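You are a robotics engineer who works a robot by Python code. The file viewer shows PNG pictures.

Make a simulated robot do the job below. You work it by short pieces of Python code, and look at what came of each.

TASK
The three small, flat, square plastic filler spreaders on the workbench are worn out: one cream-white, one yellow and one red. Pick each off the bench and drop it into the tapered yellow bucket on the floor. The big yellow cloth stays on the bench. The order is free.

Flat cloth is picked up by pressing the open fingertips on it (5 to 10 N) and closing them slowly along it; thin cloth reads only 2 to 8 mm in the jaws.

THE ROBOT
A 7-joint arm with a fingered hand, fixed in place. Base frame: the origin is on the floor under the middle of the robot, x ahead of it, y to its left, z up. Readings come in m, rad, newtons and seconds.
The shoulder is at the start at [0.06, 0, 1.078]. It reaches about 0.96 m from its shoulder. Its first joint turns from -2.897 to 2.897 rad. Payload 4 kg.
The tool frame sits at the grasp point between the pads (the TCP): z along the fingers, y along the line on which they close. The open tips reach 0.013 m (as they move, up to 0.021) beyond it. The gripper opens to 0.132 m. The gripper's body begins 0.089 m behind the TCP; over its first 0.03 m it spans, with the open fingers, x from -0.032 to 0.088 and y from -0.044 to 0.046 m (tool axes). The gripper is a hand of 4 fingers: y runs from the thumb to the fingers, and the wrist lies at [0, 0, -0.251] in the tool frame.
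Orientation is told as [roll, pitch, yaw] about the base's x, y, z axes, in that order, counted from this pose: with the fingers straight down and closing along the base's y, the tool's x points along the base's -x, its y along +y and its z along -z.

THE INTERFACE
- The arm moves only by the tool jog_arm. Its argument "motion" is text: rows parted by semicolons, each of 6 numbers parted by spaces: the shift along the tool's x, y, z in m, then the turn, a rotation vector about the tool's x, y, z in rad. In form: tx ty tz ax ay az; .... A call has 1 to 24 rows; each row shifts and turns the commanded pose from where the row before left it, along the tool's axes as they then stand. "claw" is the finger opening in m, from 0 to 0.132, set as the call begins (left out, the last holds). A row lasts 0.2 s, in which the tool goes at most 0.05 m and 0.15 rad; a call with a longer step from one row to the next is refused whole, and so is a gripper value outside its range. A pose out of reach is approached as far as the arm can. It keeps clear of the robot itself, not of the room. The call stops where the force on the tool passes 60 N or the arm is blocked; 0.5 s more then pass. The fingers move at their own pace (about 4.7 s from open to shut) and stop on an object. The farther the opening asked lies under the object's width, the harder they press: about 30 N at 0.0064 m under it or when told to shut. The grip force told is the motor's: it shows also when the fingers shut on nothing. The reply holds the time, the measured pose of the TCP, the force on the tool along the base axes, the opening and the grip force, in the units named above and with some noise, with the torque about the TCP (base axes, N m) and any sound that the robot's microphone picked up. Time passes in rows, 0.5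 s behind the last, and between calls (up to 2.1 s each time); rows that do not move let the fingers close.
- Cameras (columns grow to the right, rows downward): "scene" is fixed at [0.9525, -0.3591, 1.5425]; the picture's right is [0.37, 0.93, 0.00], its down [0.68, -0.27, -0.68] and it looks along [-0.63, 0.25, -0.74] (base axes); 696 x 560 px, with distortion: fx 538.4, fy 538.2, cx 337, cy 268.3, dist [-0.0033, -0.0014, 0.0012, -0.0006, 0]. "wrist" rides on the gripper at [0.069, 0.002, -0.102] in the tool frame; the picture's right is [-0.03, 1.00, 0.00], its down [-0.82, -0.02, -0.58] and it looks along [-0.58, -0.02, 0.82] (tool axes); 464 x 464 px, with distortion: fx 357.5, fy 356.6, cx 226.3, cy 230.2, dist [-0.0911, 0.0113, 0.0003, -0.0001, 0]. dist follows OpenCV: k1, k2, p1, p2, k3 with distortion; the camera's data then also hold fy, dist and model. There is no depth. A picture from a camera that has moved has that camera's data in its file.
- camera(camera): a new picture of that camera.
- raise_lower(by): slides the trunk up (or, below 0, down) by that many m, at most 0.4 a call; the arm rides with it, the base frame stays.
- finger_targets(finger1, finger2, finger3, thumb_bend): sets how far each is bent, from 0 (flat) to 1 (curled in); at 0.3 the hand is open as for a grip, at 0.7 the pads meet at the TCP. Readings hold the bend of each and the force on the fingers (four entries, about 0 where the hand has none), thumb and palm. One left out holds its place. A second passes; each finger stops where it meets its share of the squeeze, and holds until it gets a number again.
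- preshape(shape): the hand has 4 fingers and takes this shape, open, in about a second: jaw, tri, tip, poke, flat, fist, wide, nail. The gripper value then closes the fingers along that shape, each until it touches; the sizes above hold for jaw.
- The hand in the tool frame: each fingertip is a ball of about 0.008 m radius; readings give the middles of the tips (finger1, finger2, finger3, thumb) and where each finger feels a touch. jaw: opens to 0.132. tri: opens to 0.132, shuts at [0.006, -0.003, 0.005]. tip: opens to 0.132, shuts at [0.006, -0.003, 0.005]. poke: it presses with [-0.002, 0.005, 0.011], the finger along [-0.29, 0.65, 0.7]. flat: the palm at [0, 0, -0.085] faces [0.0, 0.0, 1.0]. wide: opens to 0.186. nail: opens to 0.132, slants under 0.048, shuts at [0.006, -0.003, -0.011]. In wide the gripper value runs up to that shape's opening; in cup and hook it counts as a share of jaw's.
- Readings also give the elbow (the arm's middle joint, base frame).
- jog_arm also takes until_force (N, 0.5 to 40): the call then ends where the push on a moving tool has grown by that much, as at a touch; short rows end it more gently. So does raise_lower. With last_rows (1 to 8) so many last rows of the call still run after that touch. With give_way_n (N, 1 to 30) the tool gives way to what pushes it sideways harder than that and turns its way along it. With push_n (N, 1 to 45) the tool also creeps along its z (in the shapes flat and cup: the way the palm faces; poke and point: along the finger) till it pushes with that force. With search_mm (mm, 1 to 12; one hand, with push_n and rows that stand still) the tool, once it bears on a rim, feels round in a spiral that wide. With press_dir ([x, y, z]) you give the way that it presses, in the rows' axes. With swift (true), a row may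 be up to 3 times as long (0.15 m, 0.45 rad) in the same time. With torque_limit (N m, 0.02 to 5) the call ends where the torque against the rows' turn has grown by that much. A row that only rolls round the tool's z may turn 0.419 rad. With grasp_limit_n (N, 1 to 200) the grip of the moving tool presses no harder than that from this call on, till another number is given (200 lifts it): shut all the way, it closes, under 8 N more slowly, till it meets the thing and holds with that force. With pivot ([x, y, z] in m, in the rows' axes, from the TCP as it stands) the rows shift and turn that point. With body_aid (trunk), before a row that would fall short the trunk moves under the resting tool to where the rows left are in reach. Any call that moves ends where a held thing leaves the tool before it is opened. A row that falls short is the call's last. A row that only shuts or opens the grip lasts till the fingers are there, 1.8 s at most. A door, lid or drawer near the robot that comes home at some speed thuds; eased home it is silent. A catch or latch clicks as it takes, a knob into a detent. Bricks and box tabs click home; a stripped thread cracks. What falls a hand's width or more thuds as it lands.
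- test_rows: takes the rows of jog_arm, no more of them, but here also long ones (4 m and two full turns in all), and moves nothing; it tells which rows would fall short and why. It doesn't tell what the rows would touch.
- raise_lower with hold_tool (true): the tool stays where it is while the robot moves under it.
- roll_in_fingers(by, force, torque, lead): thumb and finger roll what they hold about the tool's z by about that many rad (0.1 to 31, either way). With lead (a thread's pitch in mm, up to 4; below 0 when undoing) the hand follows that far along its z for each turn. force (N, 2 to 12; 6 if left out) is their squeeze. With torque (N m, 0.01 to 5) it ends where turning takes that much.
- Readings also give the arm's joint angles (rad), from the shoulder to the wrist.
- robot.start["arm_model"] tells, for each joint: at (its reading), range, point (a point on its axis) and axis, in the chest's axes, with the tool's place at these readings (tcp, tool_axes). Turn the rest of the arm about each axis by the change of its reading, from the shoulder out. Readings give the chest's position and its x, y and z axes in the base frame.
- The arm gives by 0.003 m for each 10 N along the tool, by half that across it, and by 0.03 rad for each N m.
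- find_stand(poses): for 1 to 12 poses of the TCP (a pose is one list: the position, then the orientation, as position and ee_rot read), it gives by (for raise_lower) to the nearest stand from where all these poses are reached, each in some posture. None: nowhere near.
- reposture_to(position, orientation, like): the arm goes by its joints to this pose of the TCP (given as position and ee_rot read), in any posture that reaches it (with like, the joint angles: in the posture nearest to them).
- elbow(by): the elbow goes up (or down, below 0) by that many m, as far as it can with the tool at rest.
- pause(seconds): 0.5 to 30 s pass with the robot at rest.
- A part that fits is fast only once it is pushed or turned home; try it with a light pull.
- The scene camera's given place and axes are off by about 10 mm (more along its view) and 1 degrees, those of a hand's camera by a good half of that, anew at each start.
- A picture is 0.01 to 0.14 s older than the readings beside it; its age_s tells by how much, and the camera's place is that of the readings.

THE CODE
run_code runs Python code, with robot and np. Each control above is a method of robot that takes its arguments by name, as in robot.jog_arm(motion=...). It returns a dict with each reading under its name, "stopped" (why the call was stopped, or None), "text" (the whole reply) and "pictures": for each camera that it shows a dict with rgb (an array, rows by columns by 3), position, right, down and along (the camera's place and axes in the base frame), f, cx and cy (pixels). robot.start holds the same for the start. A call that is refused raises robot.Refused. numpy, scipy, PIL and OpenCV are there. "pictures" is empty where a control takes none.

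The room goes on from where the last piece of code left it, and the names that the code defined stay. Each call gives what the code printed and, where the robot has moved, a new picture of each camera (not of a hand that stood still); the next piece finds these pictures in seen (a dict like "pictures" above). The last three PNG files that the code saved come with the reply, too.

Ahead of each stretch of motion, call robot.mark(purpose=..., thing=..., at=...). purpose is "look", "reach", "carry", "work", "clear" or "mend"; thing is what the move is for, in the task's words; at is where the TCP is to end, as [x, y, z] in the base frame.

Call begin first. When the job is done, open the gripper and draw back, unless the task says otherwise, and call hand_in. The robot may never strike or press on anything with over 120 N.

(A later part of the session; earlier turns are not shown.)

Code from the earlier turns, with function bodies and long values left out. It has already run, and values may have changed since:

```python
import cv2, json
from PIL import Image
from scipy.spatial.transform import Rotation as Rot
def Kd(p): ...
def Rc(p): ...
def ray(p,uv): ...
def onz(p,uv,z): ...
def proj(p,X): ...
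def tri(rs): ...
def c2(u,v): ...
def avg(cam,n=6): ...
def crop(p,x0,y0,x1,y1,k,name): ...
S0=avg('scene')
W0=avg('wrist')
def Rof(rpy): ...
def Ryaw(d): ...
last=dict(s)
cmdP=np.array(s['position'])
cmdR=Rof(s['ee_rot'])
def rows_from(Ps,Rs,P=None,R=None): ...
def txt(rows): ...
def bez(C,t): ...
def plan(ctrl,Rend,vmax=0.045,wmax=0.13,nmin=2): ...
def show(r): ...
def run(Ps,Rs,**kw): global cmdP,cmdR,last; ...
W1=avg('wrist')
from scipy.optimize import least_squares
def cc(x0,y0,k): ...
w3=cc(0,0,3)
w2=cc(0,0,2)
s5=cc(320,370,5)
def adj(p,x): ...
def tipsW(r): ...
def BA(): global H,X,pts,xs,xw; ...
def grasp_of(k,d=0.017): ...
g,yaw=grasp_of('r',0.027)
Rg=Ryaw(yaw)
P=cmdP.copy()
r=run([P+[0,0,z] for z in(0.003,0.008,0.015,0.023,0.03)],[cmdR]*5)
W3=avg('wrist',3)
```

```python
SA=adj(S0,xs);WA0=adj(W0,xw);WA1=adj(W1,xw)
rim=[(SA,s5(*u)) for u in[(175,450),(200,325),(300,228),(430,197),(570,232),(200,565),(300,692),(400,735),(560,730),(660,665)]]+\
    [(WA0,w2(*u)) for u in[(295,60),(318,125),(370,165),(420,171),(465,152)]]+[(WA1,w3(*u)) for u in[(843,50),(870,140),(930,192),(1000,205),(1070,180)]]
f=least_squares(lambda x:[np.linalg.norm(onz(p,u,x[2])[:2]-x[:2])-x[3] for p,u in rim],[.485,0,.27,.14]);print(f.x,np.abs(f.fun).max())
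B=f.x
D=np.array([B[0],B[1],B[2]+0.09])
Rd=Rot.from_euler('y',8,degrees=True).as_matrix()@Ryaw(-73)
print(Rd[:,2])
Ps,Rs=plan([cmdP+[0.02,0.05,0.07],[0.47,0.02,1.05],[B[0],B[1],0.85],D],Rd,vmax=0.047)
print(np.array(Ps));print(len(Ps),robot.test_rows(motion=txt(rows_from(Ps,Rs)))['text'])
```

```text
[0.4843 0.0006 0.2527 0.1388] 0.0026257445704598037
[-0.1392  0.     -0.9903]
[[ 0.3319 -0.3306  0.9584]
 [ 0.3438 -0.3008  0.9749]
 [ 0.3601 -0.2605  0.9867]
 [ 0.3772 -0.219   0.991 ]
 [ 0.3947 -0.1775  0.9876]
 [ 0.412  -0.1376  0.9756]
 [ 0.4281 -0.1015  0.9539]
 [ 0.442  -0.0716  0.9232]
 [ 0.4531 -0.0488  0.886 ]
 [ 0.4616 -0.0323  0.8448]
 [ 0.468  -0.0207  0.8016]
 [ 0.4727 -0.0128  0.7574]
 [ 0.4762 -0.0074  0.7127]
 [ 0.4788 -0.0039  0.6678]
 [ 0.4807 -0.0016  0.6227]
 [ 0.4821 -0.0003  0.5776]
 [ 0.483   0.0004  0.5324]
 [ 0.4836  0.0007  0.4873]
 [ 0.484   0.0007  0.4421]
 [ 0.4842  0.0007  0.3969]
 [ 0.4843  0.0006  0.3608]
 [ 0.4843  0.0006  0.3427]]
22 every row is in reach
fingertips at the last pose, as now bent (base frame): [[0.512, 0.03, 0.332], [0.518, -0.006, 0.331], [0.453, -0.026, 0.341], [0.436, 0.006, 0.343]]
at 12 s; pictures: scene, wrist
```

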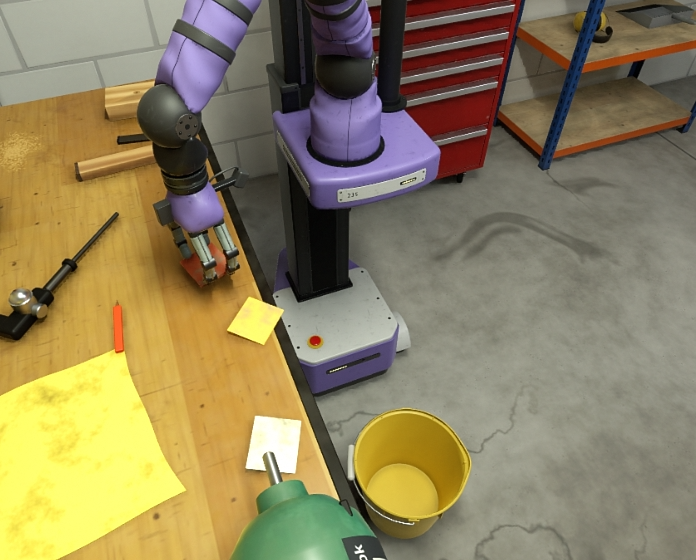

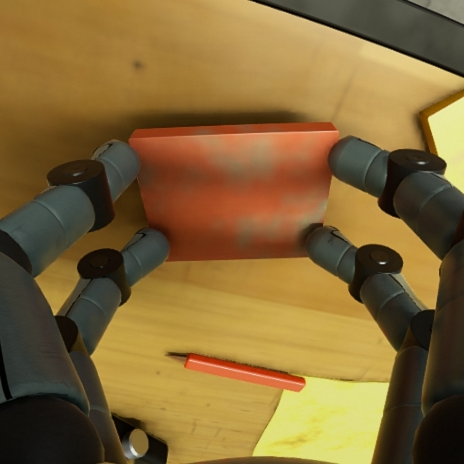

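```python
D=np.array([B[0],B[1],B[2]+0.10])
Ps,Rs=plan([cmdP+[0.02,0.05,0.07],[0.47,0.02,1.05],[B[0],B[1],0.85],D],Rd,vmax=0.047)
robot.mark(purpose='carry',thing='red filler spreader',at=D.tolist())
r=run(Ps,Rs);print(r['text'])
```

```text
clock: 16.4
position: [0.4799, -0.0014, 0.3516]
ee_rot: [-0.132, 0.044, -1.285]
wrist_force: [0.3, 0.5, -0.4]
moment: [-0.01, 0.05, -0.02]
width: 0.062
grip_force: 9.4
shape: tip
bend: [0.52, 0.55, 0.53, 0.49]
finger forces: [7.9, 6.9, 9.5, 0.1, 6.4, 0.0]
fingertips: [[0.018, 0.0373, 0.0049], [-0.0185, 0.0332, 0.0052], [-0.0178, -0.0362, 0.0045], [0.0181, -0.0415, 0.005]]
touch: [[0.0194, 0.0331, 0.0072], [-0.0224, 0.032, 0.0144], [-0.0153, -0.0365, 0.0133], [0.0185, -0.0374, 0.008]]
joint angles: [-0.052, 1.948, -0.091, 0.92, 0.244, 0.426, -0.44]
elbow: [0.3904, 0.0144, 0.9099]
joints allow a turn about the tool's z of: [3.84, -3.142]
trunk travel left (down, up): [-0.524, 0.066]
chest position: [0.0001, 0.0002, 1.0791]
chest axes: [[1.0, -0.0002, -0.0002], [0.0002, 1.0, 0.0], [0.0002, 0.0, 1.0]]
at 16 s; pictures: scene, wrist
```

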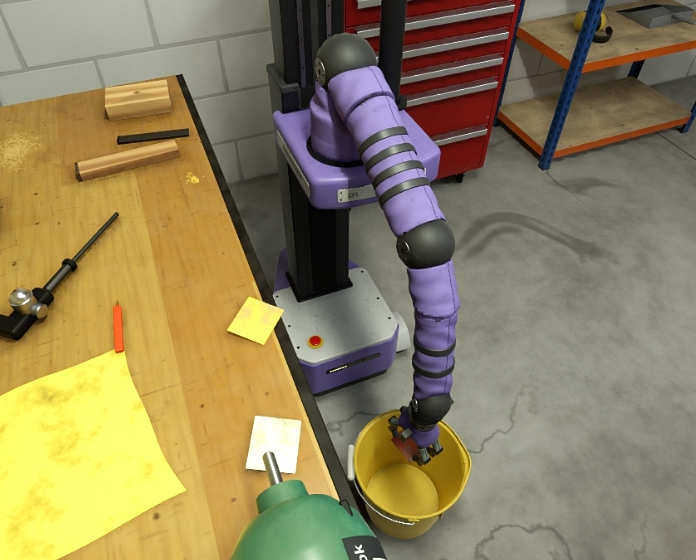

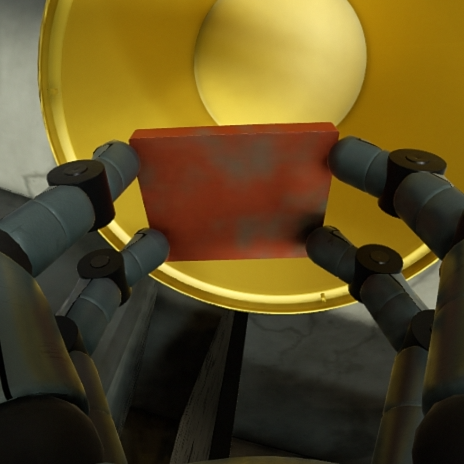

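```python
robot.mark(purpose='clear',thing='red filler spreader',at=cmdP.tolist())
r=run([cmdP]*2,[cmdR]*2,claw=0.088);print(r['text'])
g,yaw=grasp_of('y',0.026);Rg=Ryaw(yaw);print(g,yaw)
T=np.r_[g,H+0.05]
Ps,Rs=plan([[B[0],B[1],0.9],[0.47,0.0,1.08],np.r_[g,H+0.17],T],Rg,vmax=0.048)
print(np.array(Ps));print(len(Ps),robot.test_rows(motion=txt(rows_from(Ps,Rs)))['text'])
```

```text
clock: 17.9
position: [0.4798, -0.0011, 0.3512]
ee_rot: [-0.132, 0.043, -1.283]
wrist_force: [0.6, -0.5, 0.6]
mean force: [0.13, -0.13, 0.07]
moment: [-0.04, -0.02, 0.01]
width: 0.0851
grip_force: 0.0
shape: tip
bend: [0.44, 0.44, 0.43, 0.44]
finger forces: [0.1, 0.0, 0.0, 0.0, 0.0, 0.0]
fingertips: [[0.0179, 0.0507, 0.005], [-0.0183, 0.052, 0.0051], [-0.0182, -0.0522, 0.0044], [0.0184, -0.053, 0.0052]]
joint angles: [-0.052, 1.948, -0.091, 0.922, 0.244, 0.422, -0.44]
elbow: [0.3904, 0.0144, 0.9099]
joints allow a turn about the tool's z of: [3.84, -3.142]
trunk travel left (down, up): [-0.524, 0.066]
chest position: [0.0002, 0.0002, 1.0791]
chest axes: [[1.0, -0.0002, -0.0002], [0.0002, 1.0, 0.0], [0.0002, 0.0, 1.0]]
heard: thud
[ 0.437  -0.3031] -132.65557775737807
[[ 0.4843  0.0006  0.3714]
 [ 0.4842  0.0006  0.4088]
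 [ 0.4841  0.0005  0.4556]
 [ 0.4838  0.0001  0.5024]
 [ 0.4834 -0.0005  0.5492]
 [ 0.4829 -0.0017  0.5959]
 [ 0.4822 -0.0035  0.6427]
 [ 0.4813 -0.0063  0.6893]
 [ 0.4801 -0.0104  0.7359]
 [ 0.4785 -0.0163  0.7823]
 [ 0.4766 -0.0247  0.8283]
 [ 0.4742 -0.0365  0.8734]
 [ 0.471  -0.0532  0.917 ]
 [ 0.4671 -0.0763  0.9574]
 [ 0.4621 -0.1077  0.9915]
 [ 0.4564 -0.1473  1.0154]
 [ 0.4503 -0.1923  1.0257]
 [ 0.4445 -0.2383  1.021 ]
 [ 0.4396 -0.2794  0.9999]
 [ 0.4373 -0.3002  0.9695]
 [ 0.437  -0.3031  0.9511]]
21 every row is in reach
fingertips at the last pose, as now bent (base frame): [[0.486, -0.325, 0.944], [0.462, -0.352, 0.944], [0.386, -0.281, 0.944], [0.41, -0.254, 0.944]]
at 18 s; pictures: scene, wrist
```

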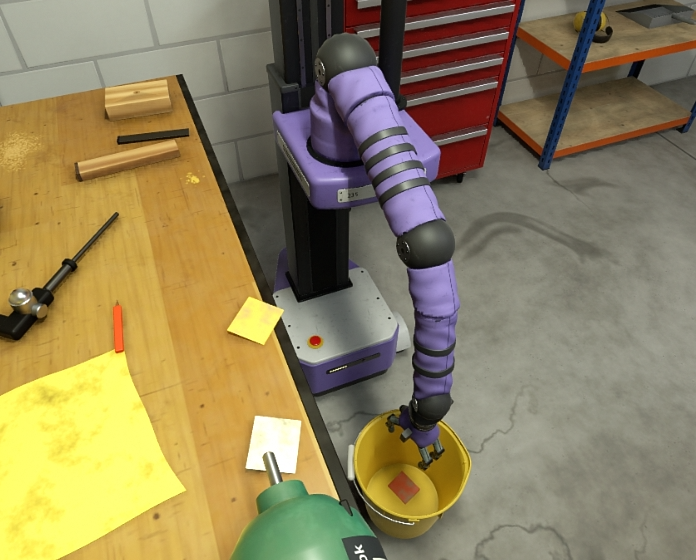

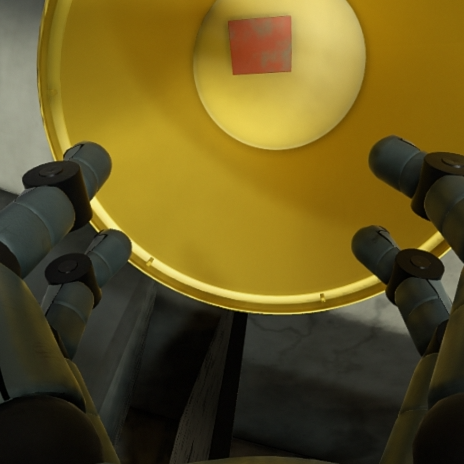

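```python
T=np.r_[g,H+0.04]
Ps,Rs=plan([[B[0],B[1],0.88],[0.47,0.0,1.06],np.r_[g,H+0.14],T],Rg,vmax=0.048)
robot.mark(purpose='reach',thing='yellow filler spreader',at=T.tolist())
r=run(Ps,Rs);show(r);print(cmdP,np.radians(yaw));r4=r
W4=avg('wrist');
def overlay(p,k,name):
    im=cv2.resize(p['rgb'],None,fx=3,fy=3,interpolation=cv2.INTER_CUBIC)
    U=(proj(adj(p,xw),np.array([pts[k+str(i)] for i in range(4)]))+.5)*3;print(U)
    for u in U: cv2.circle(im,tuple(int(round(x)) for x in u),4,(0,0,255),-1)
    Image.fromarray(im).save(name)
overlay(W4,'y','a.png')
```

```text
stopped None
clock 22.4
position [0.4376, -0.3011, 0.9369]
ee_rot [-0.007, 0.002, -2.314]
wrist_force [-0.5, -0.2, -0.1]
moment [-0.02, -0.01, 0.0]
width 0.0848
grip_force 0.1
shape tip
finger forces [0.0, 0.0, 0.0, 0.0, 0.0, 0.1]
fingertips [[0.0179, 0.0507, 0.005], [-0.0183, 0.052, 0.0051], [-0.0182, -0.0522, 0.0044], [0.0184, -0.053, 0.0052]]
joint angles [0.244, 0.585, -0.581, 1.791, 0.403, 0.894, -0.264]
elbow [0.2769, -0.0752, 1.3683]
[ 0.437  -0.3031  0.9411] -2.3152766030016028
[[484.2676 695.9553]
 [940.2445 691.9823]
 [984.1978 274.4375]
 [432.8299 288.4606]]
at 22 s; pictures: scene, wrist, a.png
```

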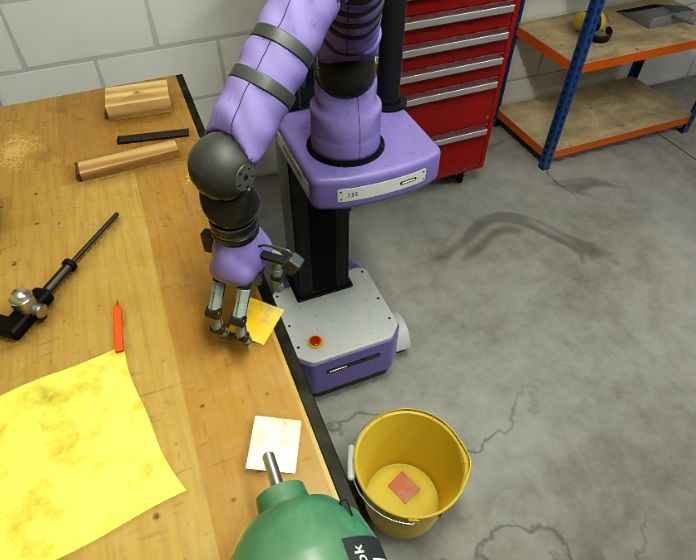

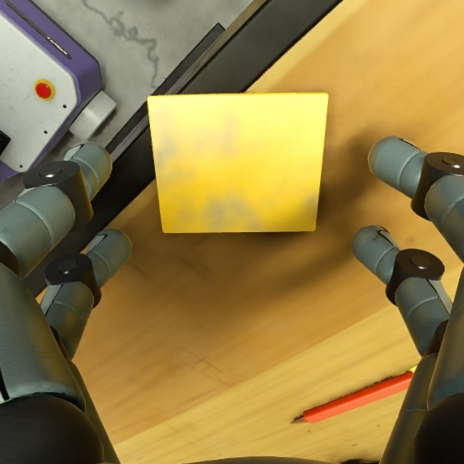

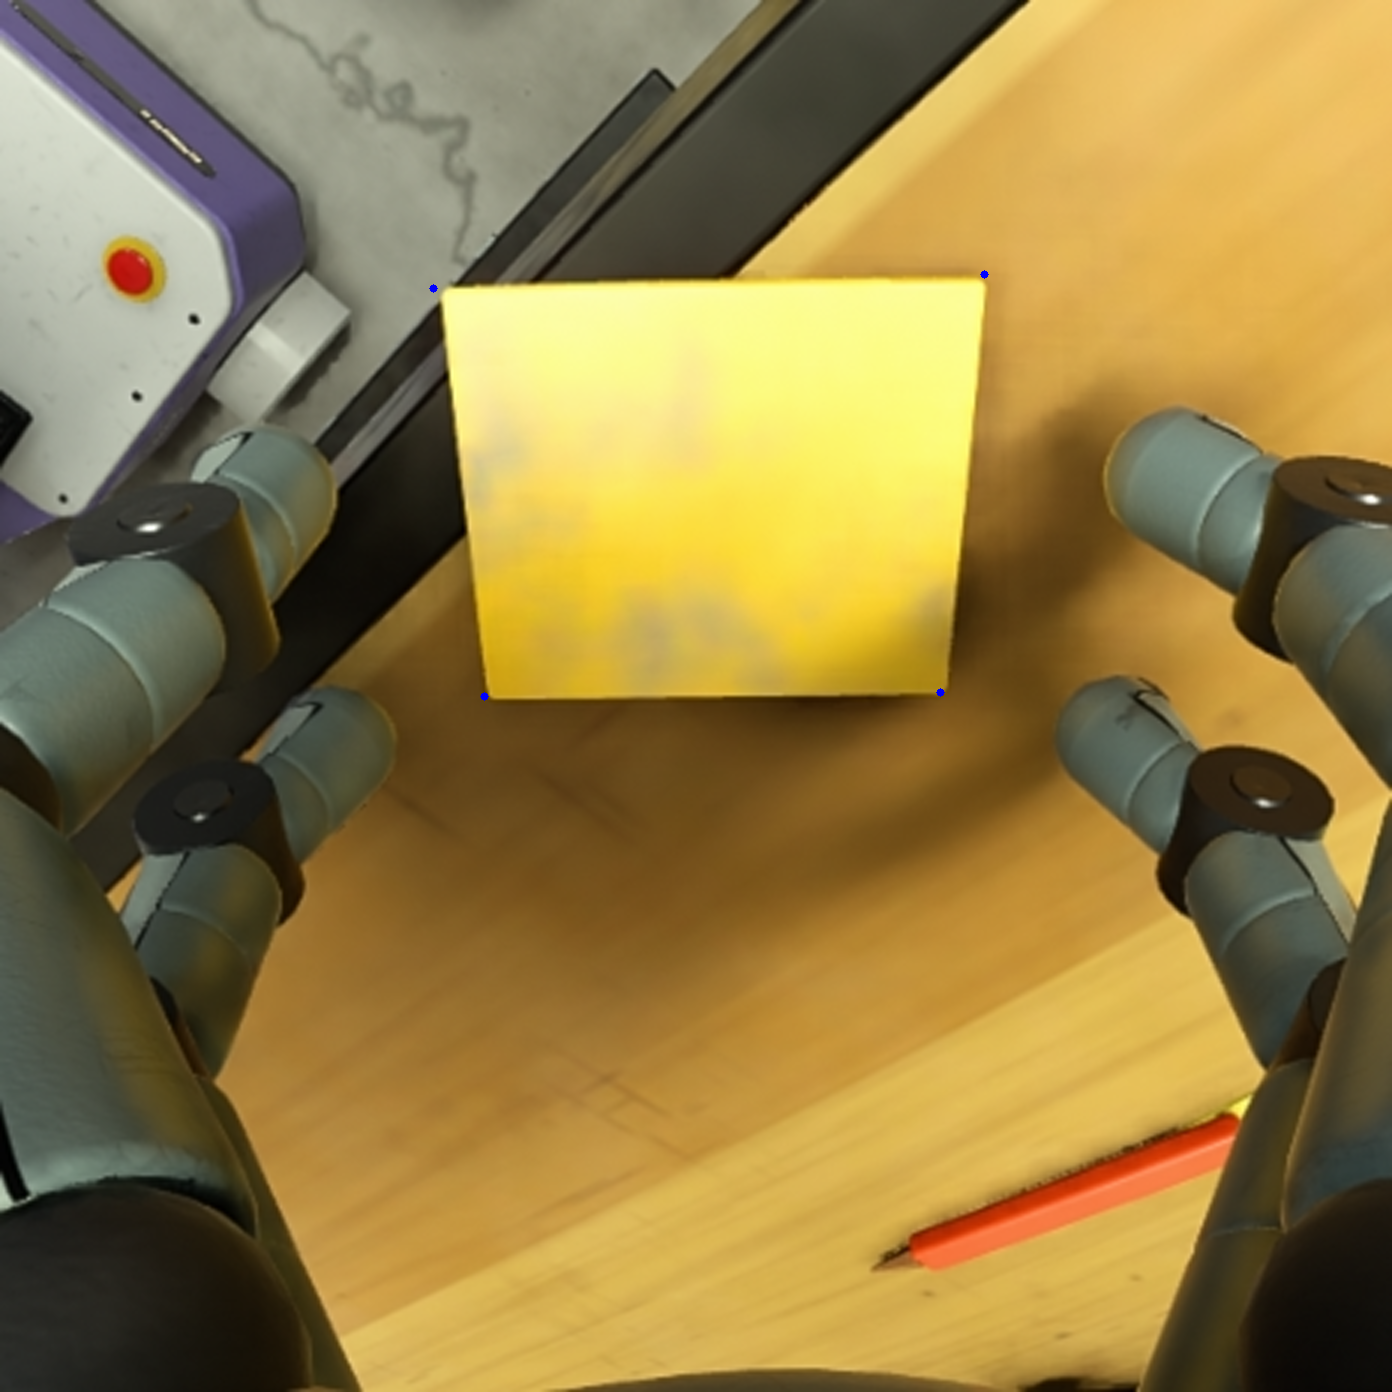

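```python
def down_and_grip(g,Rg,thing):
    global cmdP,cmdR
    cmdP=np.array(last['position']);cmdR=Rof(last['ee_rot'])
    robot.mark(purpose='reach',thing=thing,at=[float(g[0]),float(g[1]),float(H+0.013)])
    z0=cmdP[2];z1=H+0.019;n=max(1,int(np.ceil((z0-z1)/0.0048)))
    Ps=[cmdP+(np.r_[g,z1]-cmdP)*(i/n) for i in range(1,n+1)]+[np.r_[g,z1-0.002*i] for i in range(1,7)]
    r=run(Ps,[Rg]*len(Ps),until_force=3);show(r)
    if not r['stopped'] or r['position'][2]>H+0.017: return r
    r=run([cmdP]*6,[cmdR]*6,claw=0.055,grasp_limit_n=10,push_n=2);print(r['text'])
    return r
r=down_and_grip(g+0.0007*Rg[:2,1],Rg,'yellow filler spreader')
crop(avg('wrist',2),0,0,464,464,2,'a.png')
```

```text
stopped stopped in row 10: the force on the tool changed by as much as was asked; the commanded pose now lies on the row's line, as far along as the tool got
clock 25.0
position [0.4356, -0.3059, 0.9143]
ee_rot [0.0, -0.005, -2.316]
wrist_force [-0.4, 1.0, 1.3]
moment [-0.01, -0.06, 0.02]
width 0.0873
grip_force 0.0
shape tip
finger forces [1.3, 0.0, 0.0, 0.1, 0.0, 0.0]
fingertips [[0.0184, 0.0521, 0.0051], [-0.0183, 0.052, 0.0051], [-0.0182, -0.0522, 0.0044], [0.019, -0.0523, 0.0049]]
joint angles [0.262, 0.618, -0.562, 1.812, 0.421, 0.834, -0.283]
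elbow [0.2862, -0.0818, 1.3641]
clock: 27.3
position: [0.4347, -0.3047, 0.9146]
ee_rot: [-0.002, -0.003, -2.318]
wrist_force: [0.4, -0.7, 1.4]
mean force: [0.01, -0.25, 2.34]
moment: [0.05, -0.14, -0.03]
width: 0.0575
grip_force: 9.5
shape: tip
bend: [0.55, 0.51, 0.5, 0.53]
finger forces: [8.7, 7.3, 7.9, 0.0, 5.2, 0.0]
fingertips: [[0.0175, 0.0336, 0.0047], [-0.0175, 0.0389, 0.0048], [-0.0172, -0.0411, 0.0049], [0.0177, -0.0338, 0.0041]]
touch: [[0.0162, 0.0336, 0.0127], [-0.0188, 0.034, 0.0064], [-0.0193, -0.0355, 0.0074], [0.0213, -0.0366, 0.0118]]
joint angles: [0.264, 0.614, -0.562, 1.812, 0.421, 0.838, -0.284]
elbow: [0.2865, -0.0801, 1.3642]
joints allow a turn about the tool's z of: [3.84, -4.014]
trunk travel left (down, up): [-0.524, 0.066]
chest position: [0.0001, 0.0002, 1.0796]
chest axes: [[1.0, -0.0001, -0.0001], [0.0001, 1.0, 0.0], [0.0001, 0.0, 1.0]]
at 27 s; pictures: scene, wrist, a.png
```

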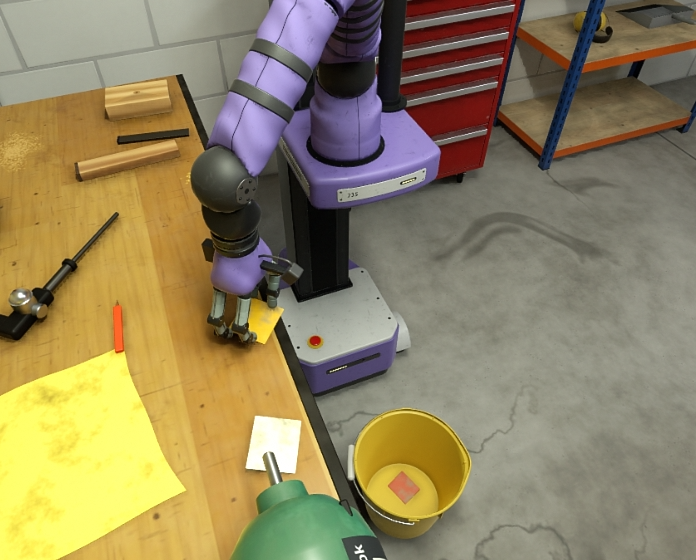

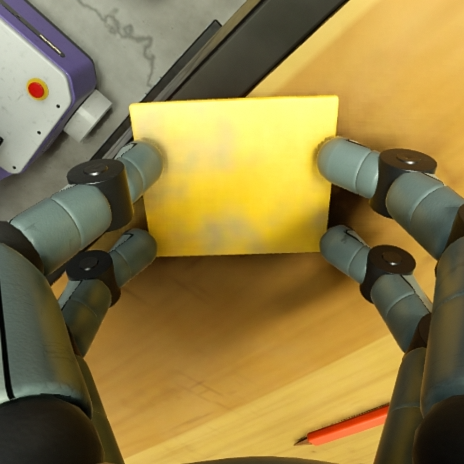

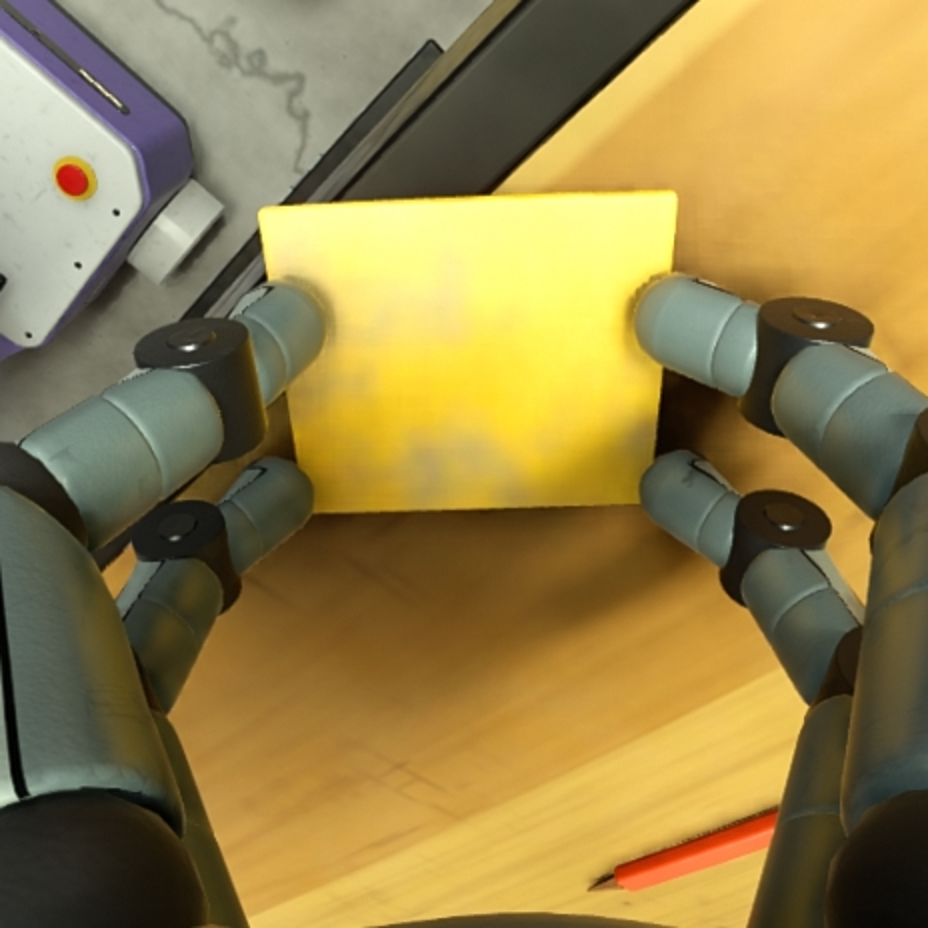

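```python
P=cmdP.copy()
robot.mark(purpose='carry',thing='yellow filler spreader',at=(P+[0,0,0.03]).tolist())
r=run([P+[0,0,z] for z in(0.003,0.008,0.015,0.023,0.03)],[cmdR]*5);print(r['text'])
crop(avg('wrist',3),0,0,464,464,2,'a.png');crop(avg('scene',3),180,240,320,370,8,'b.png')
```

```text
clock: 29.0
position: [0.434, -0.3063, 0.9461]
ee_rot: [-0.002, -0.003, -2.318]
wrist_force: [0.7, 0.5, -0.1]
moment: [0.0, -0.03, -0.03]
width: 0.0543
grip_force: 0.0
shape: tip
bend: [0.54, 0.54, 0.53, 0.53]
finger forces: [0.0, 0.0, 0.0, 0.0, 0.0, 0.1]
fingertips: [[0.0181, 0.0353, 0.006], [-0.0175, 0.0349, 0.0063], [-0.019, -0.0361, 0.0063], [0.0181, -0.0354, 0.0063]]
joint angles: [0.246, 0.567, -0.586, 1.787, 0.382, 0.904, -0.257]
elbow: [0.2718, -0.0726, 1.3752]
joints allow a turn about the tool's z of: [3.84, -4.014]
trunk travel left (down, up): [-0.524, 0.066]
chest position: [0.0001, 0.0002, 1.0797]
chest axes: [[1.0, -0.0001, -0.0002], [0.0001, 1.0, 0.0], [0.0002, 0.0, 1.0]]
stopped in row 5: the held thing left the tool; the commanded pose is now the measured one
at 29 s; pictures: scene, wrist, a.png, b.png
```

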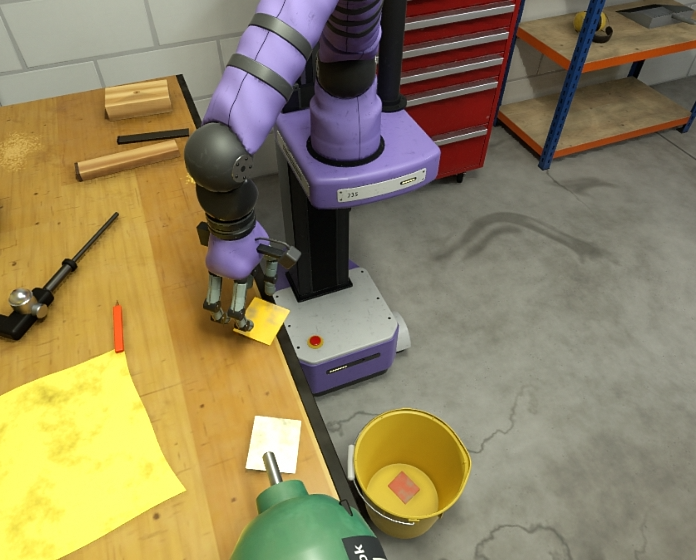

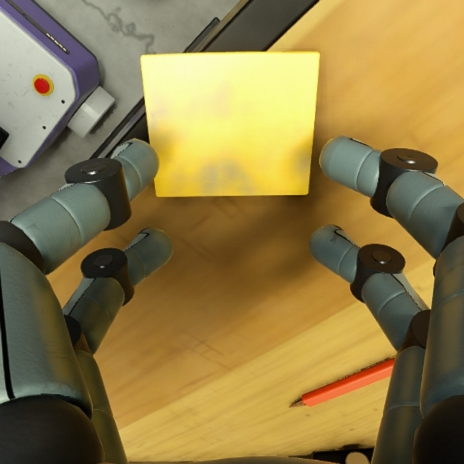

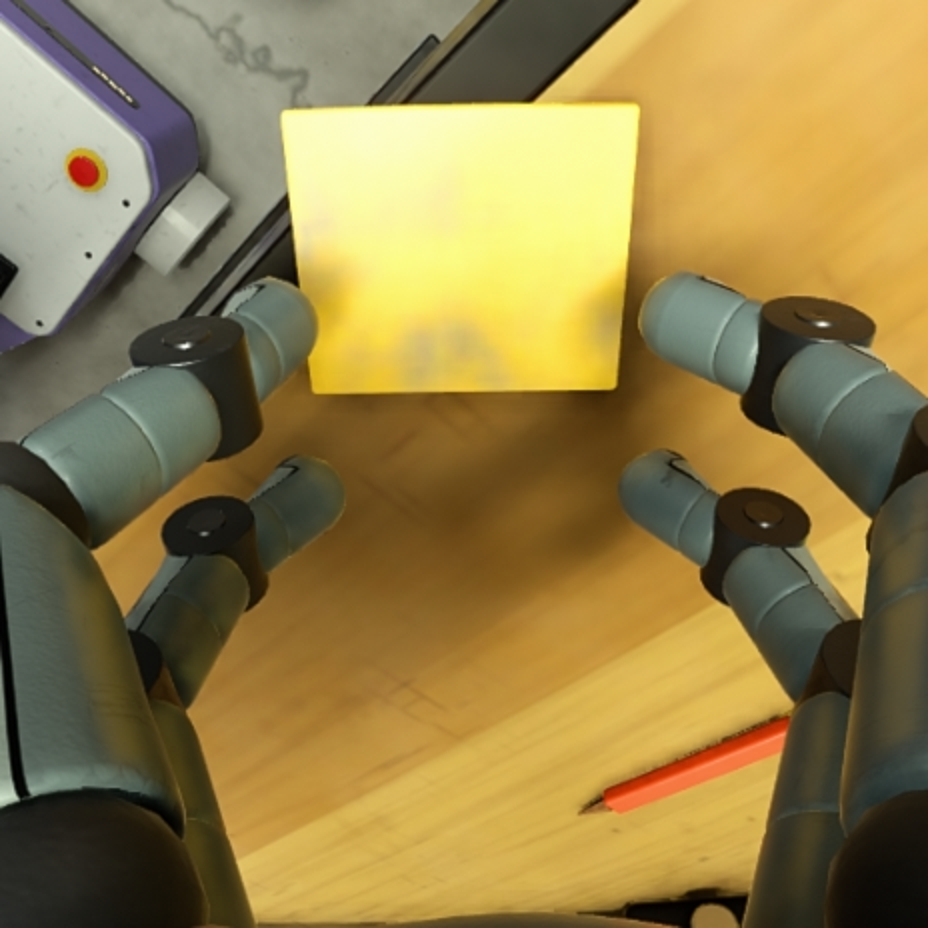

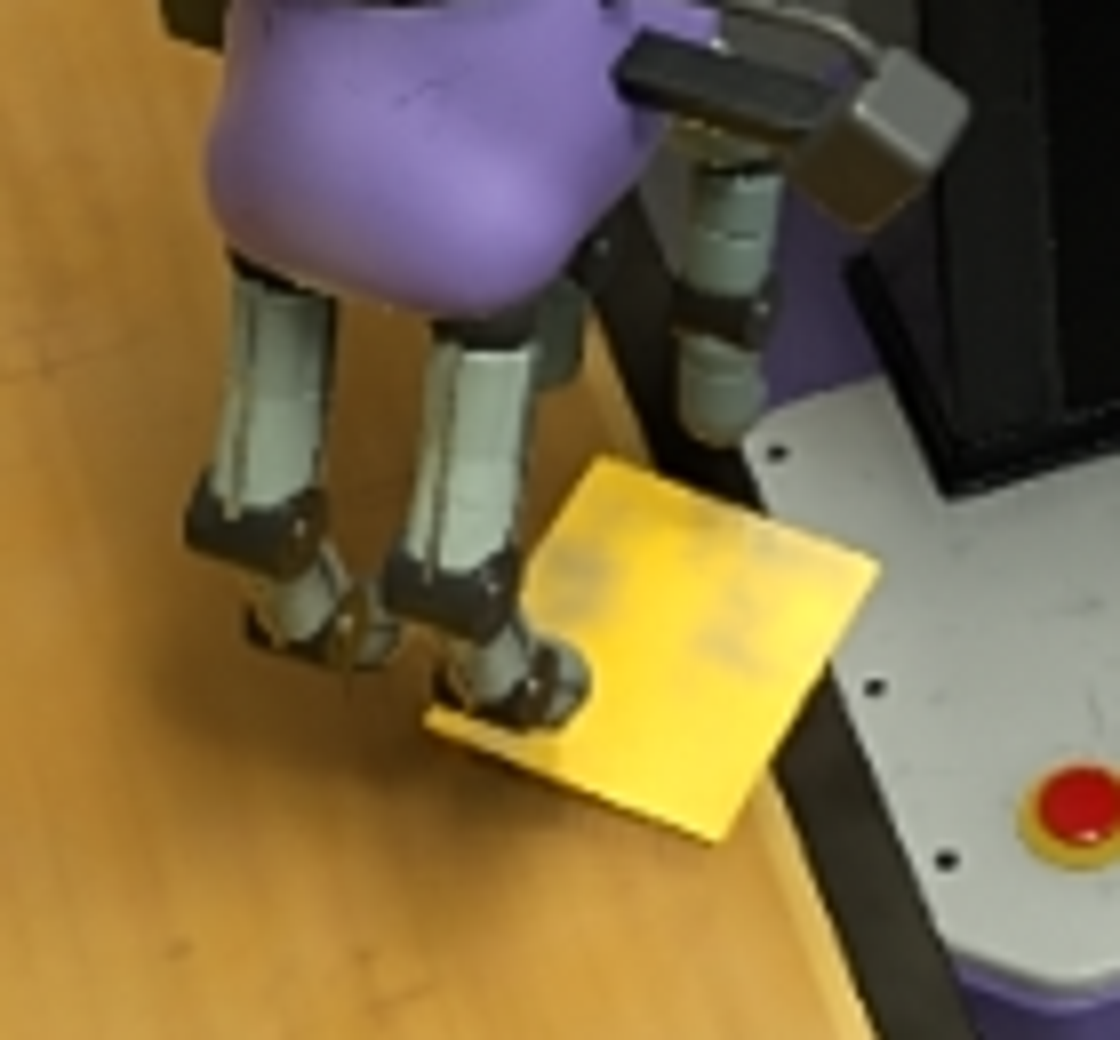

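```python
W5=adj(avg('wrist'),xw)
for i,(u,t) in enumerate([((313,393),.0085),((616,388),.0085),((640,105),.002),((281,112),.002)]):
    q=onz(W5,w2(*u),H+t);print(q,q-pts['y%d'%i]);pts['y%d'%i]=q
g,yaw=grasp_of('y',0.016-0.018);Rg=Ryaw(yaw);print(g,yaw)
def down(g,Rg,thing,purpose='reach',step=0.0048,**kw):
    global cmdP,cmdR
    cmdP=np.array(last['position']);cmdR=Rof(last['ee_rot'])
    robot.mark(purpose=purpose,thing=thing,at=[float(g[0]),float(g[1]),float(H+0.013)])
    z0=cmdP[2];z1=H+0.019;n=max(2,int(np.ceil((z0-z1)/step)))
    Ps=[np.r_[cmdP[:2]+(g-cmdP[:2])*min(1,i/(n-1)),z0+(z1-z0)*i/n] for i in range(1,n+1)]+[np.r_[g,z1-0.002*i] for i in range(1,7)]
    r=run(Ps,[Rg]*len(Ps),until_force=3,**kw);show(r);return r
r=down(g,Rg,'yellow filler spreader','mend',step=0.004,claw=0.088)
W6=avg('wrist',4);overlay(W6,'y','a.png')
```

```text
[ 0.3978 -0.2922  0.9096] [ 0.004   0.0063 -0.0004]
[ 0.4492 -0.3398  0.9096] [ 0.0044  0.0061 -0.0004]
[ 0.4899 -0.2962  0.9031] [ 0.0039  0.0058 -0.    ]
[ 0.4388 -0.2484  0.9031] [ 0.0049  0.0061 -0.    ]
[ 0.4221 -0.3174] -132.95256681592377
stopped stopped in row 12: the force on the tool changed by as much as was asked; the commanded pose now lies on the row's line, as far along as the tool got
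clock 31.9
position [0.4232, -0.315, 0.9151]
ee_rot [0.0, -0.004, -2.316]
wrist_force [0.0, 0.0, 1.1]
moment [-0.07, -0.08, 0.03]
width 0.0884
grip_force 0.0
shape tip
finger forces [0.5, 0.4, 0.4, 0.1, 0.1, 0.0]
fingertips [[0.0177, 0.0515, 0.0047], [-0.018, 0.052, 0.0058], [-0.0182, -0.052, 0.006], [0.0179, -0.0511, 0.0067]]
joint angles [0.3, 0.611, -0.555, 1.82, 0.417, 0.829, -0.316]
elbow [0.2834, -0.0888, 1.3647]
[[ 415.5422  613.5243]
 [ 986.8805  604.0403]
 [1048.4803   51.4165]
 [ 340.3907   65.7756]]
at 32 s; pictures: scene, wrist, a.png
```

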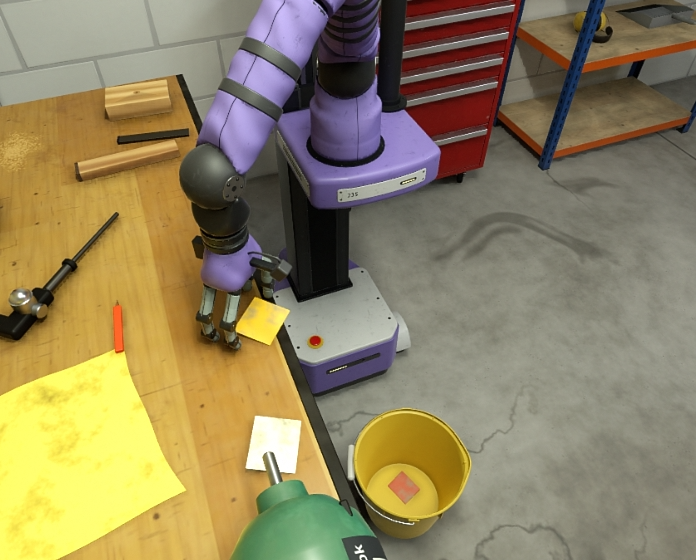

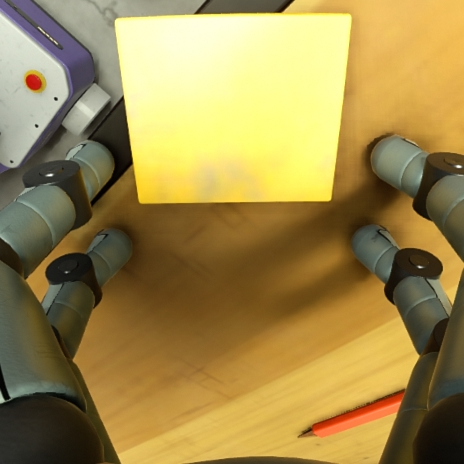

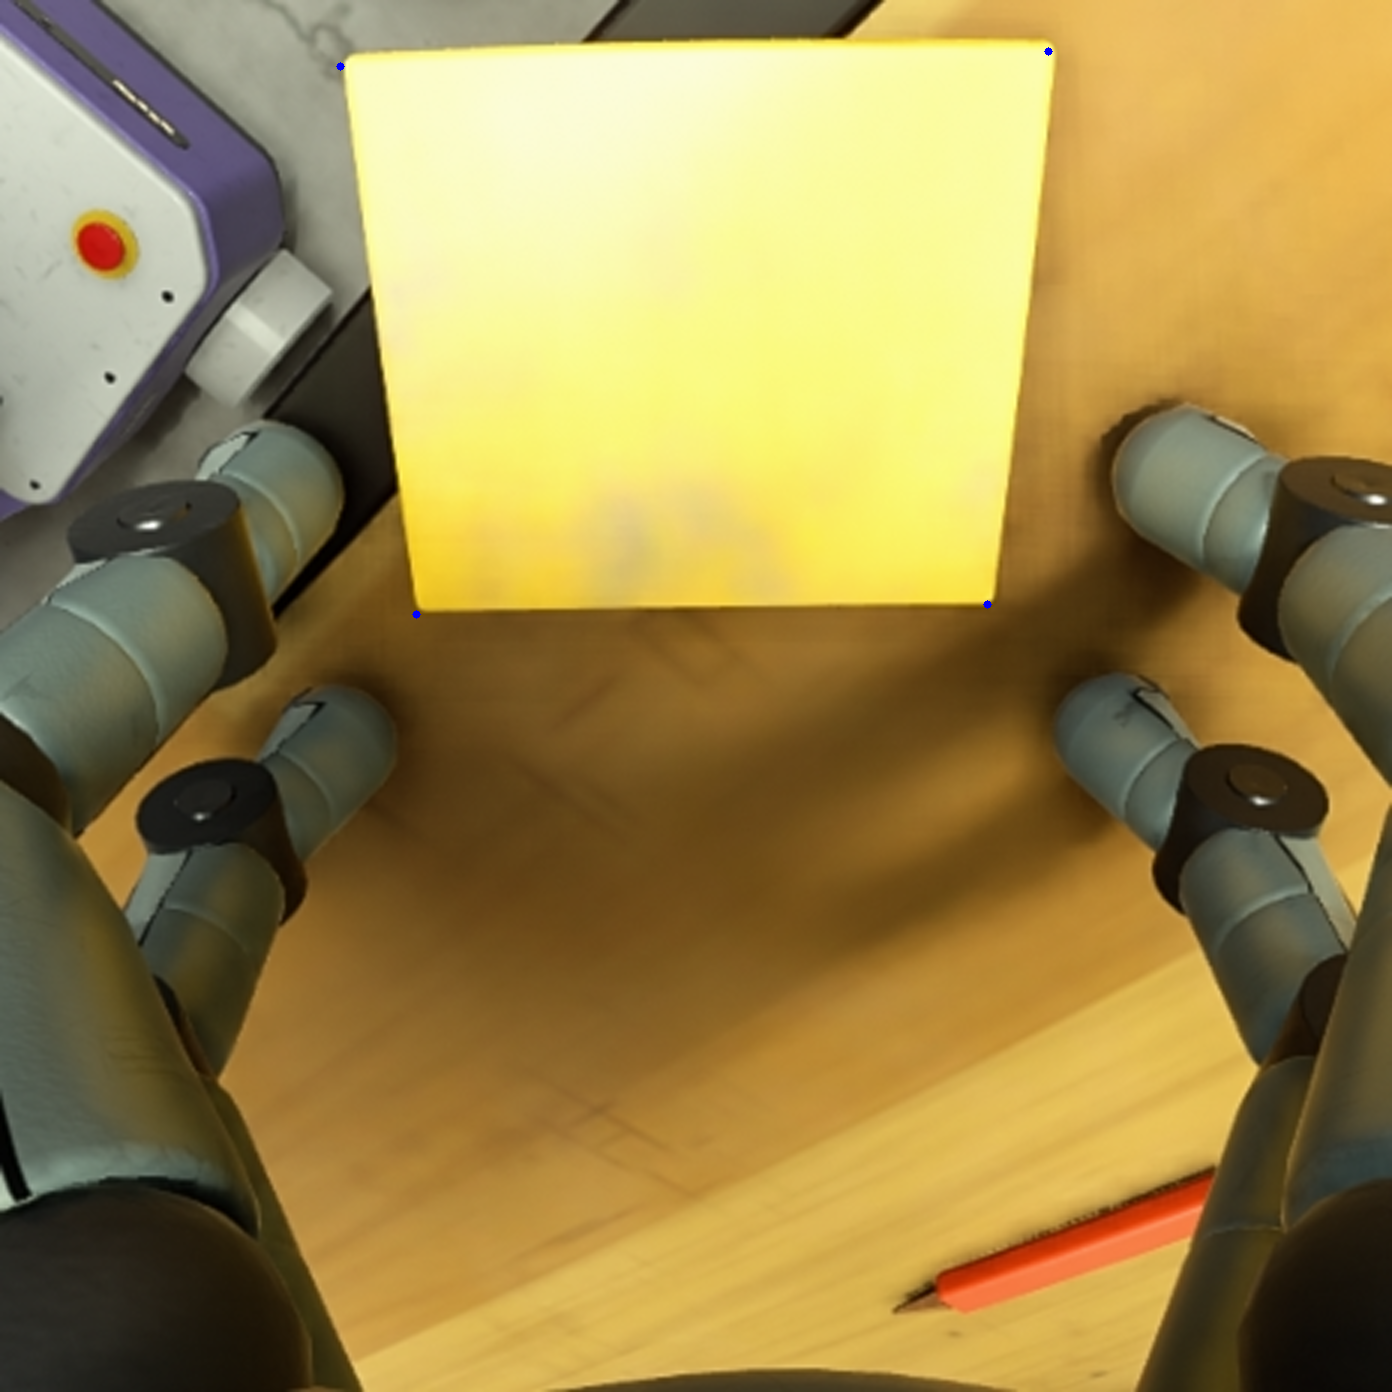

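```python
robot.mark(purpose='mend',thing='yellow filler spreader',at=cmdP.tolist())
r=run([cmdP]*6,[cmdR]*6,claw=0.055,grasp_limit_n=8,push_n=3);print(r['text'])
crop(avg('wrist',2),0,0,464,464,2,'a.png')
```

```text
clock: 34.3
position: [0.4228, -0.3153, 0.9155]
ee_rot: [0.0, -0.002, -2.316]
wrist_force: [-0.3, -0.1, 3.3]
mean force: [0.25, 0.34, 3.09]
moment: [0.06, -0.01, 0.02]
width: 0.0571
grip_force: 4.8
shape: tip
bend: [0.51, 0.59, 0.59, 0.5]
finger forces: [5.8, 0.0, 0.0, 0.0, 6.2, 0.0]
fingertips: [[0.0177, 0.0405, 0.0045], [-0.0184, 0.027, 0.004], [-0.0182, -0.0273, 0.0045], [0.0183, -0.0406, 0.0043]]
touch: [[0.0182, 0.0346, 0.0074], -, -, [0.0177, -0.0354, 0.0081]]
joint angles: [0.304, 0.609, -0.555, 1.82, 0.419, 0.831, -0.319]
elbow: [0.2793, -0.0888, 1.3643]
joints allow a turn about the tool's z of: [3.84, -3.84]
trunk travel left (down, up): [-0.524, 0.066]
chest position: [-0.0, 0.0003, 1.0797]
chest axes: [[1.0, -0.0001, 0.0], [0.0001, 1.0, -0.0001], [0.0, 0.0001, 1.0]]
at 34 s; pictures: scene, wrist, a.png
```

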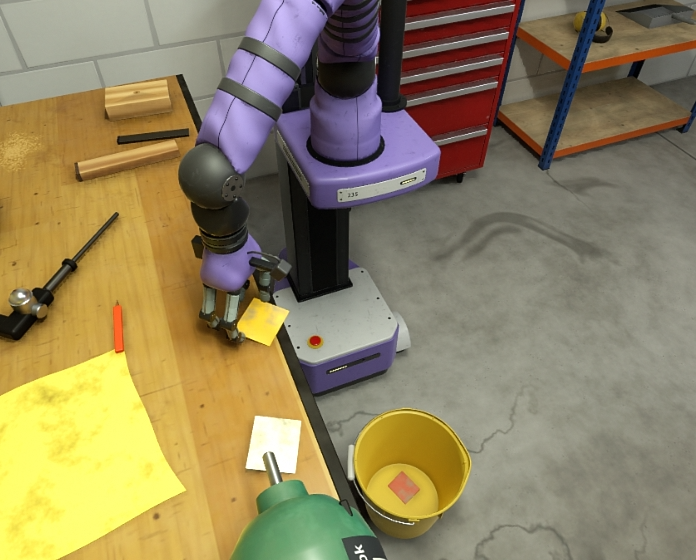

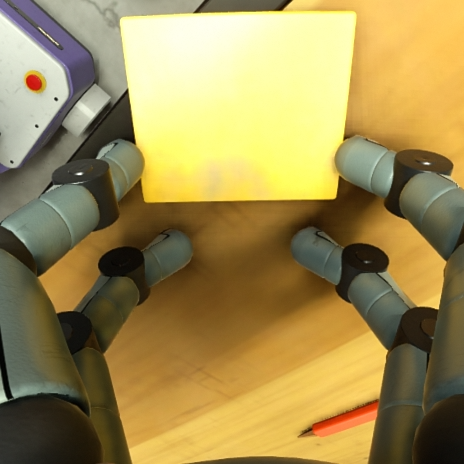

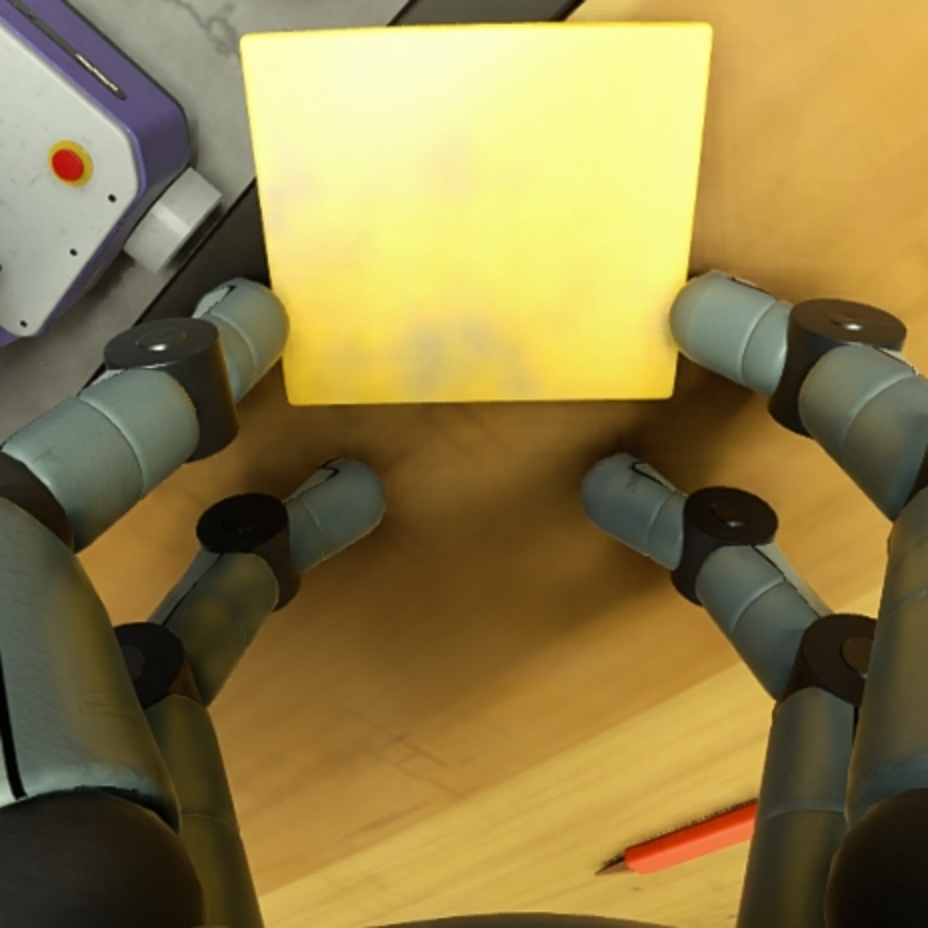

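```python
P=cmdP.copy()
robot.mark(purpose='carry',thing='yellow filler spreader',at=(P+[0,0,0.025]).tolist())
r=run([P+[0,0,z] for z in(0.003,0.007,0.013,0.019,0.025)],[cmdR]*5);print(r['text'])
crop(avg('wrist',3),0,0,464,464,2,'a.png');crop(avg('scene',3),180,240,320,370,8,'b.png')
```

```text
clock: 35.8
position: [0.4225, -0.3155, 0.9387]
ee_rot: [0.0, -0.004, -2.316]
wrist_force: [0.0, -0.3, -0.3]
moment: [0.0, 0.0, 0.0]
width: 0.0473
grip_force: 0.5
shape: tip
bend: [0.55, 0.58, 0.58, 0.55]
finger forces: [1.1, 0.0, 0.1, 0.1, 1.1, 0.0]
fingertips: [[0.0178, 0.0326, 0.0058], [-0.0182, 0.0272, 0.0053], [-0.0176, -0.0273, 0.0048], [0.018, -0.0328, 0.0054]]
touch: [[0.0155, 0.0333, 0.0133], -, -, [0.0207, -0.036, 0.0142]]
joint angles: [0.284, 0.569, -0.576, 1.805, 0.386, 0.883, -0.291]
elbow: [0.2738, -0.0838, 1.3736]
joints allow a turn about the tool's z of: [3.84, -3.84]
trunk travel left (down, up): [-0.524, 0.066]
chest position: [0.0002, 0.0002, 1.0797]
chest axes: [[1.0, -0.0001, -0.0002], [0.0001, 1.0, 0.0], [0.0002, 0.0, 1.0]]
at 36 s; pictures: scene, wrist, a.png, b.png
```

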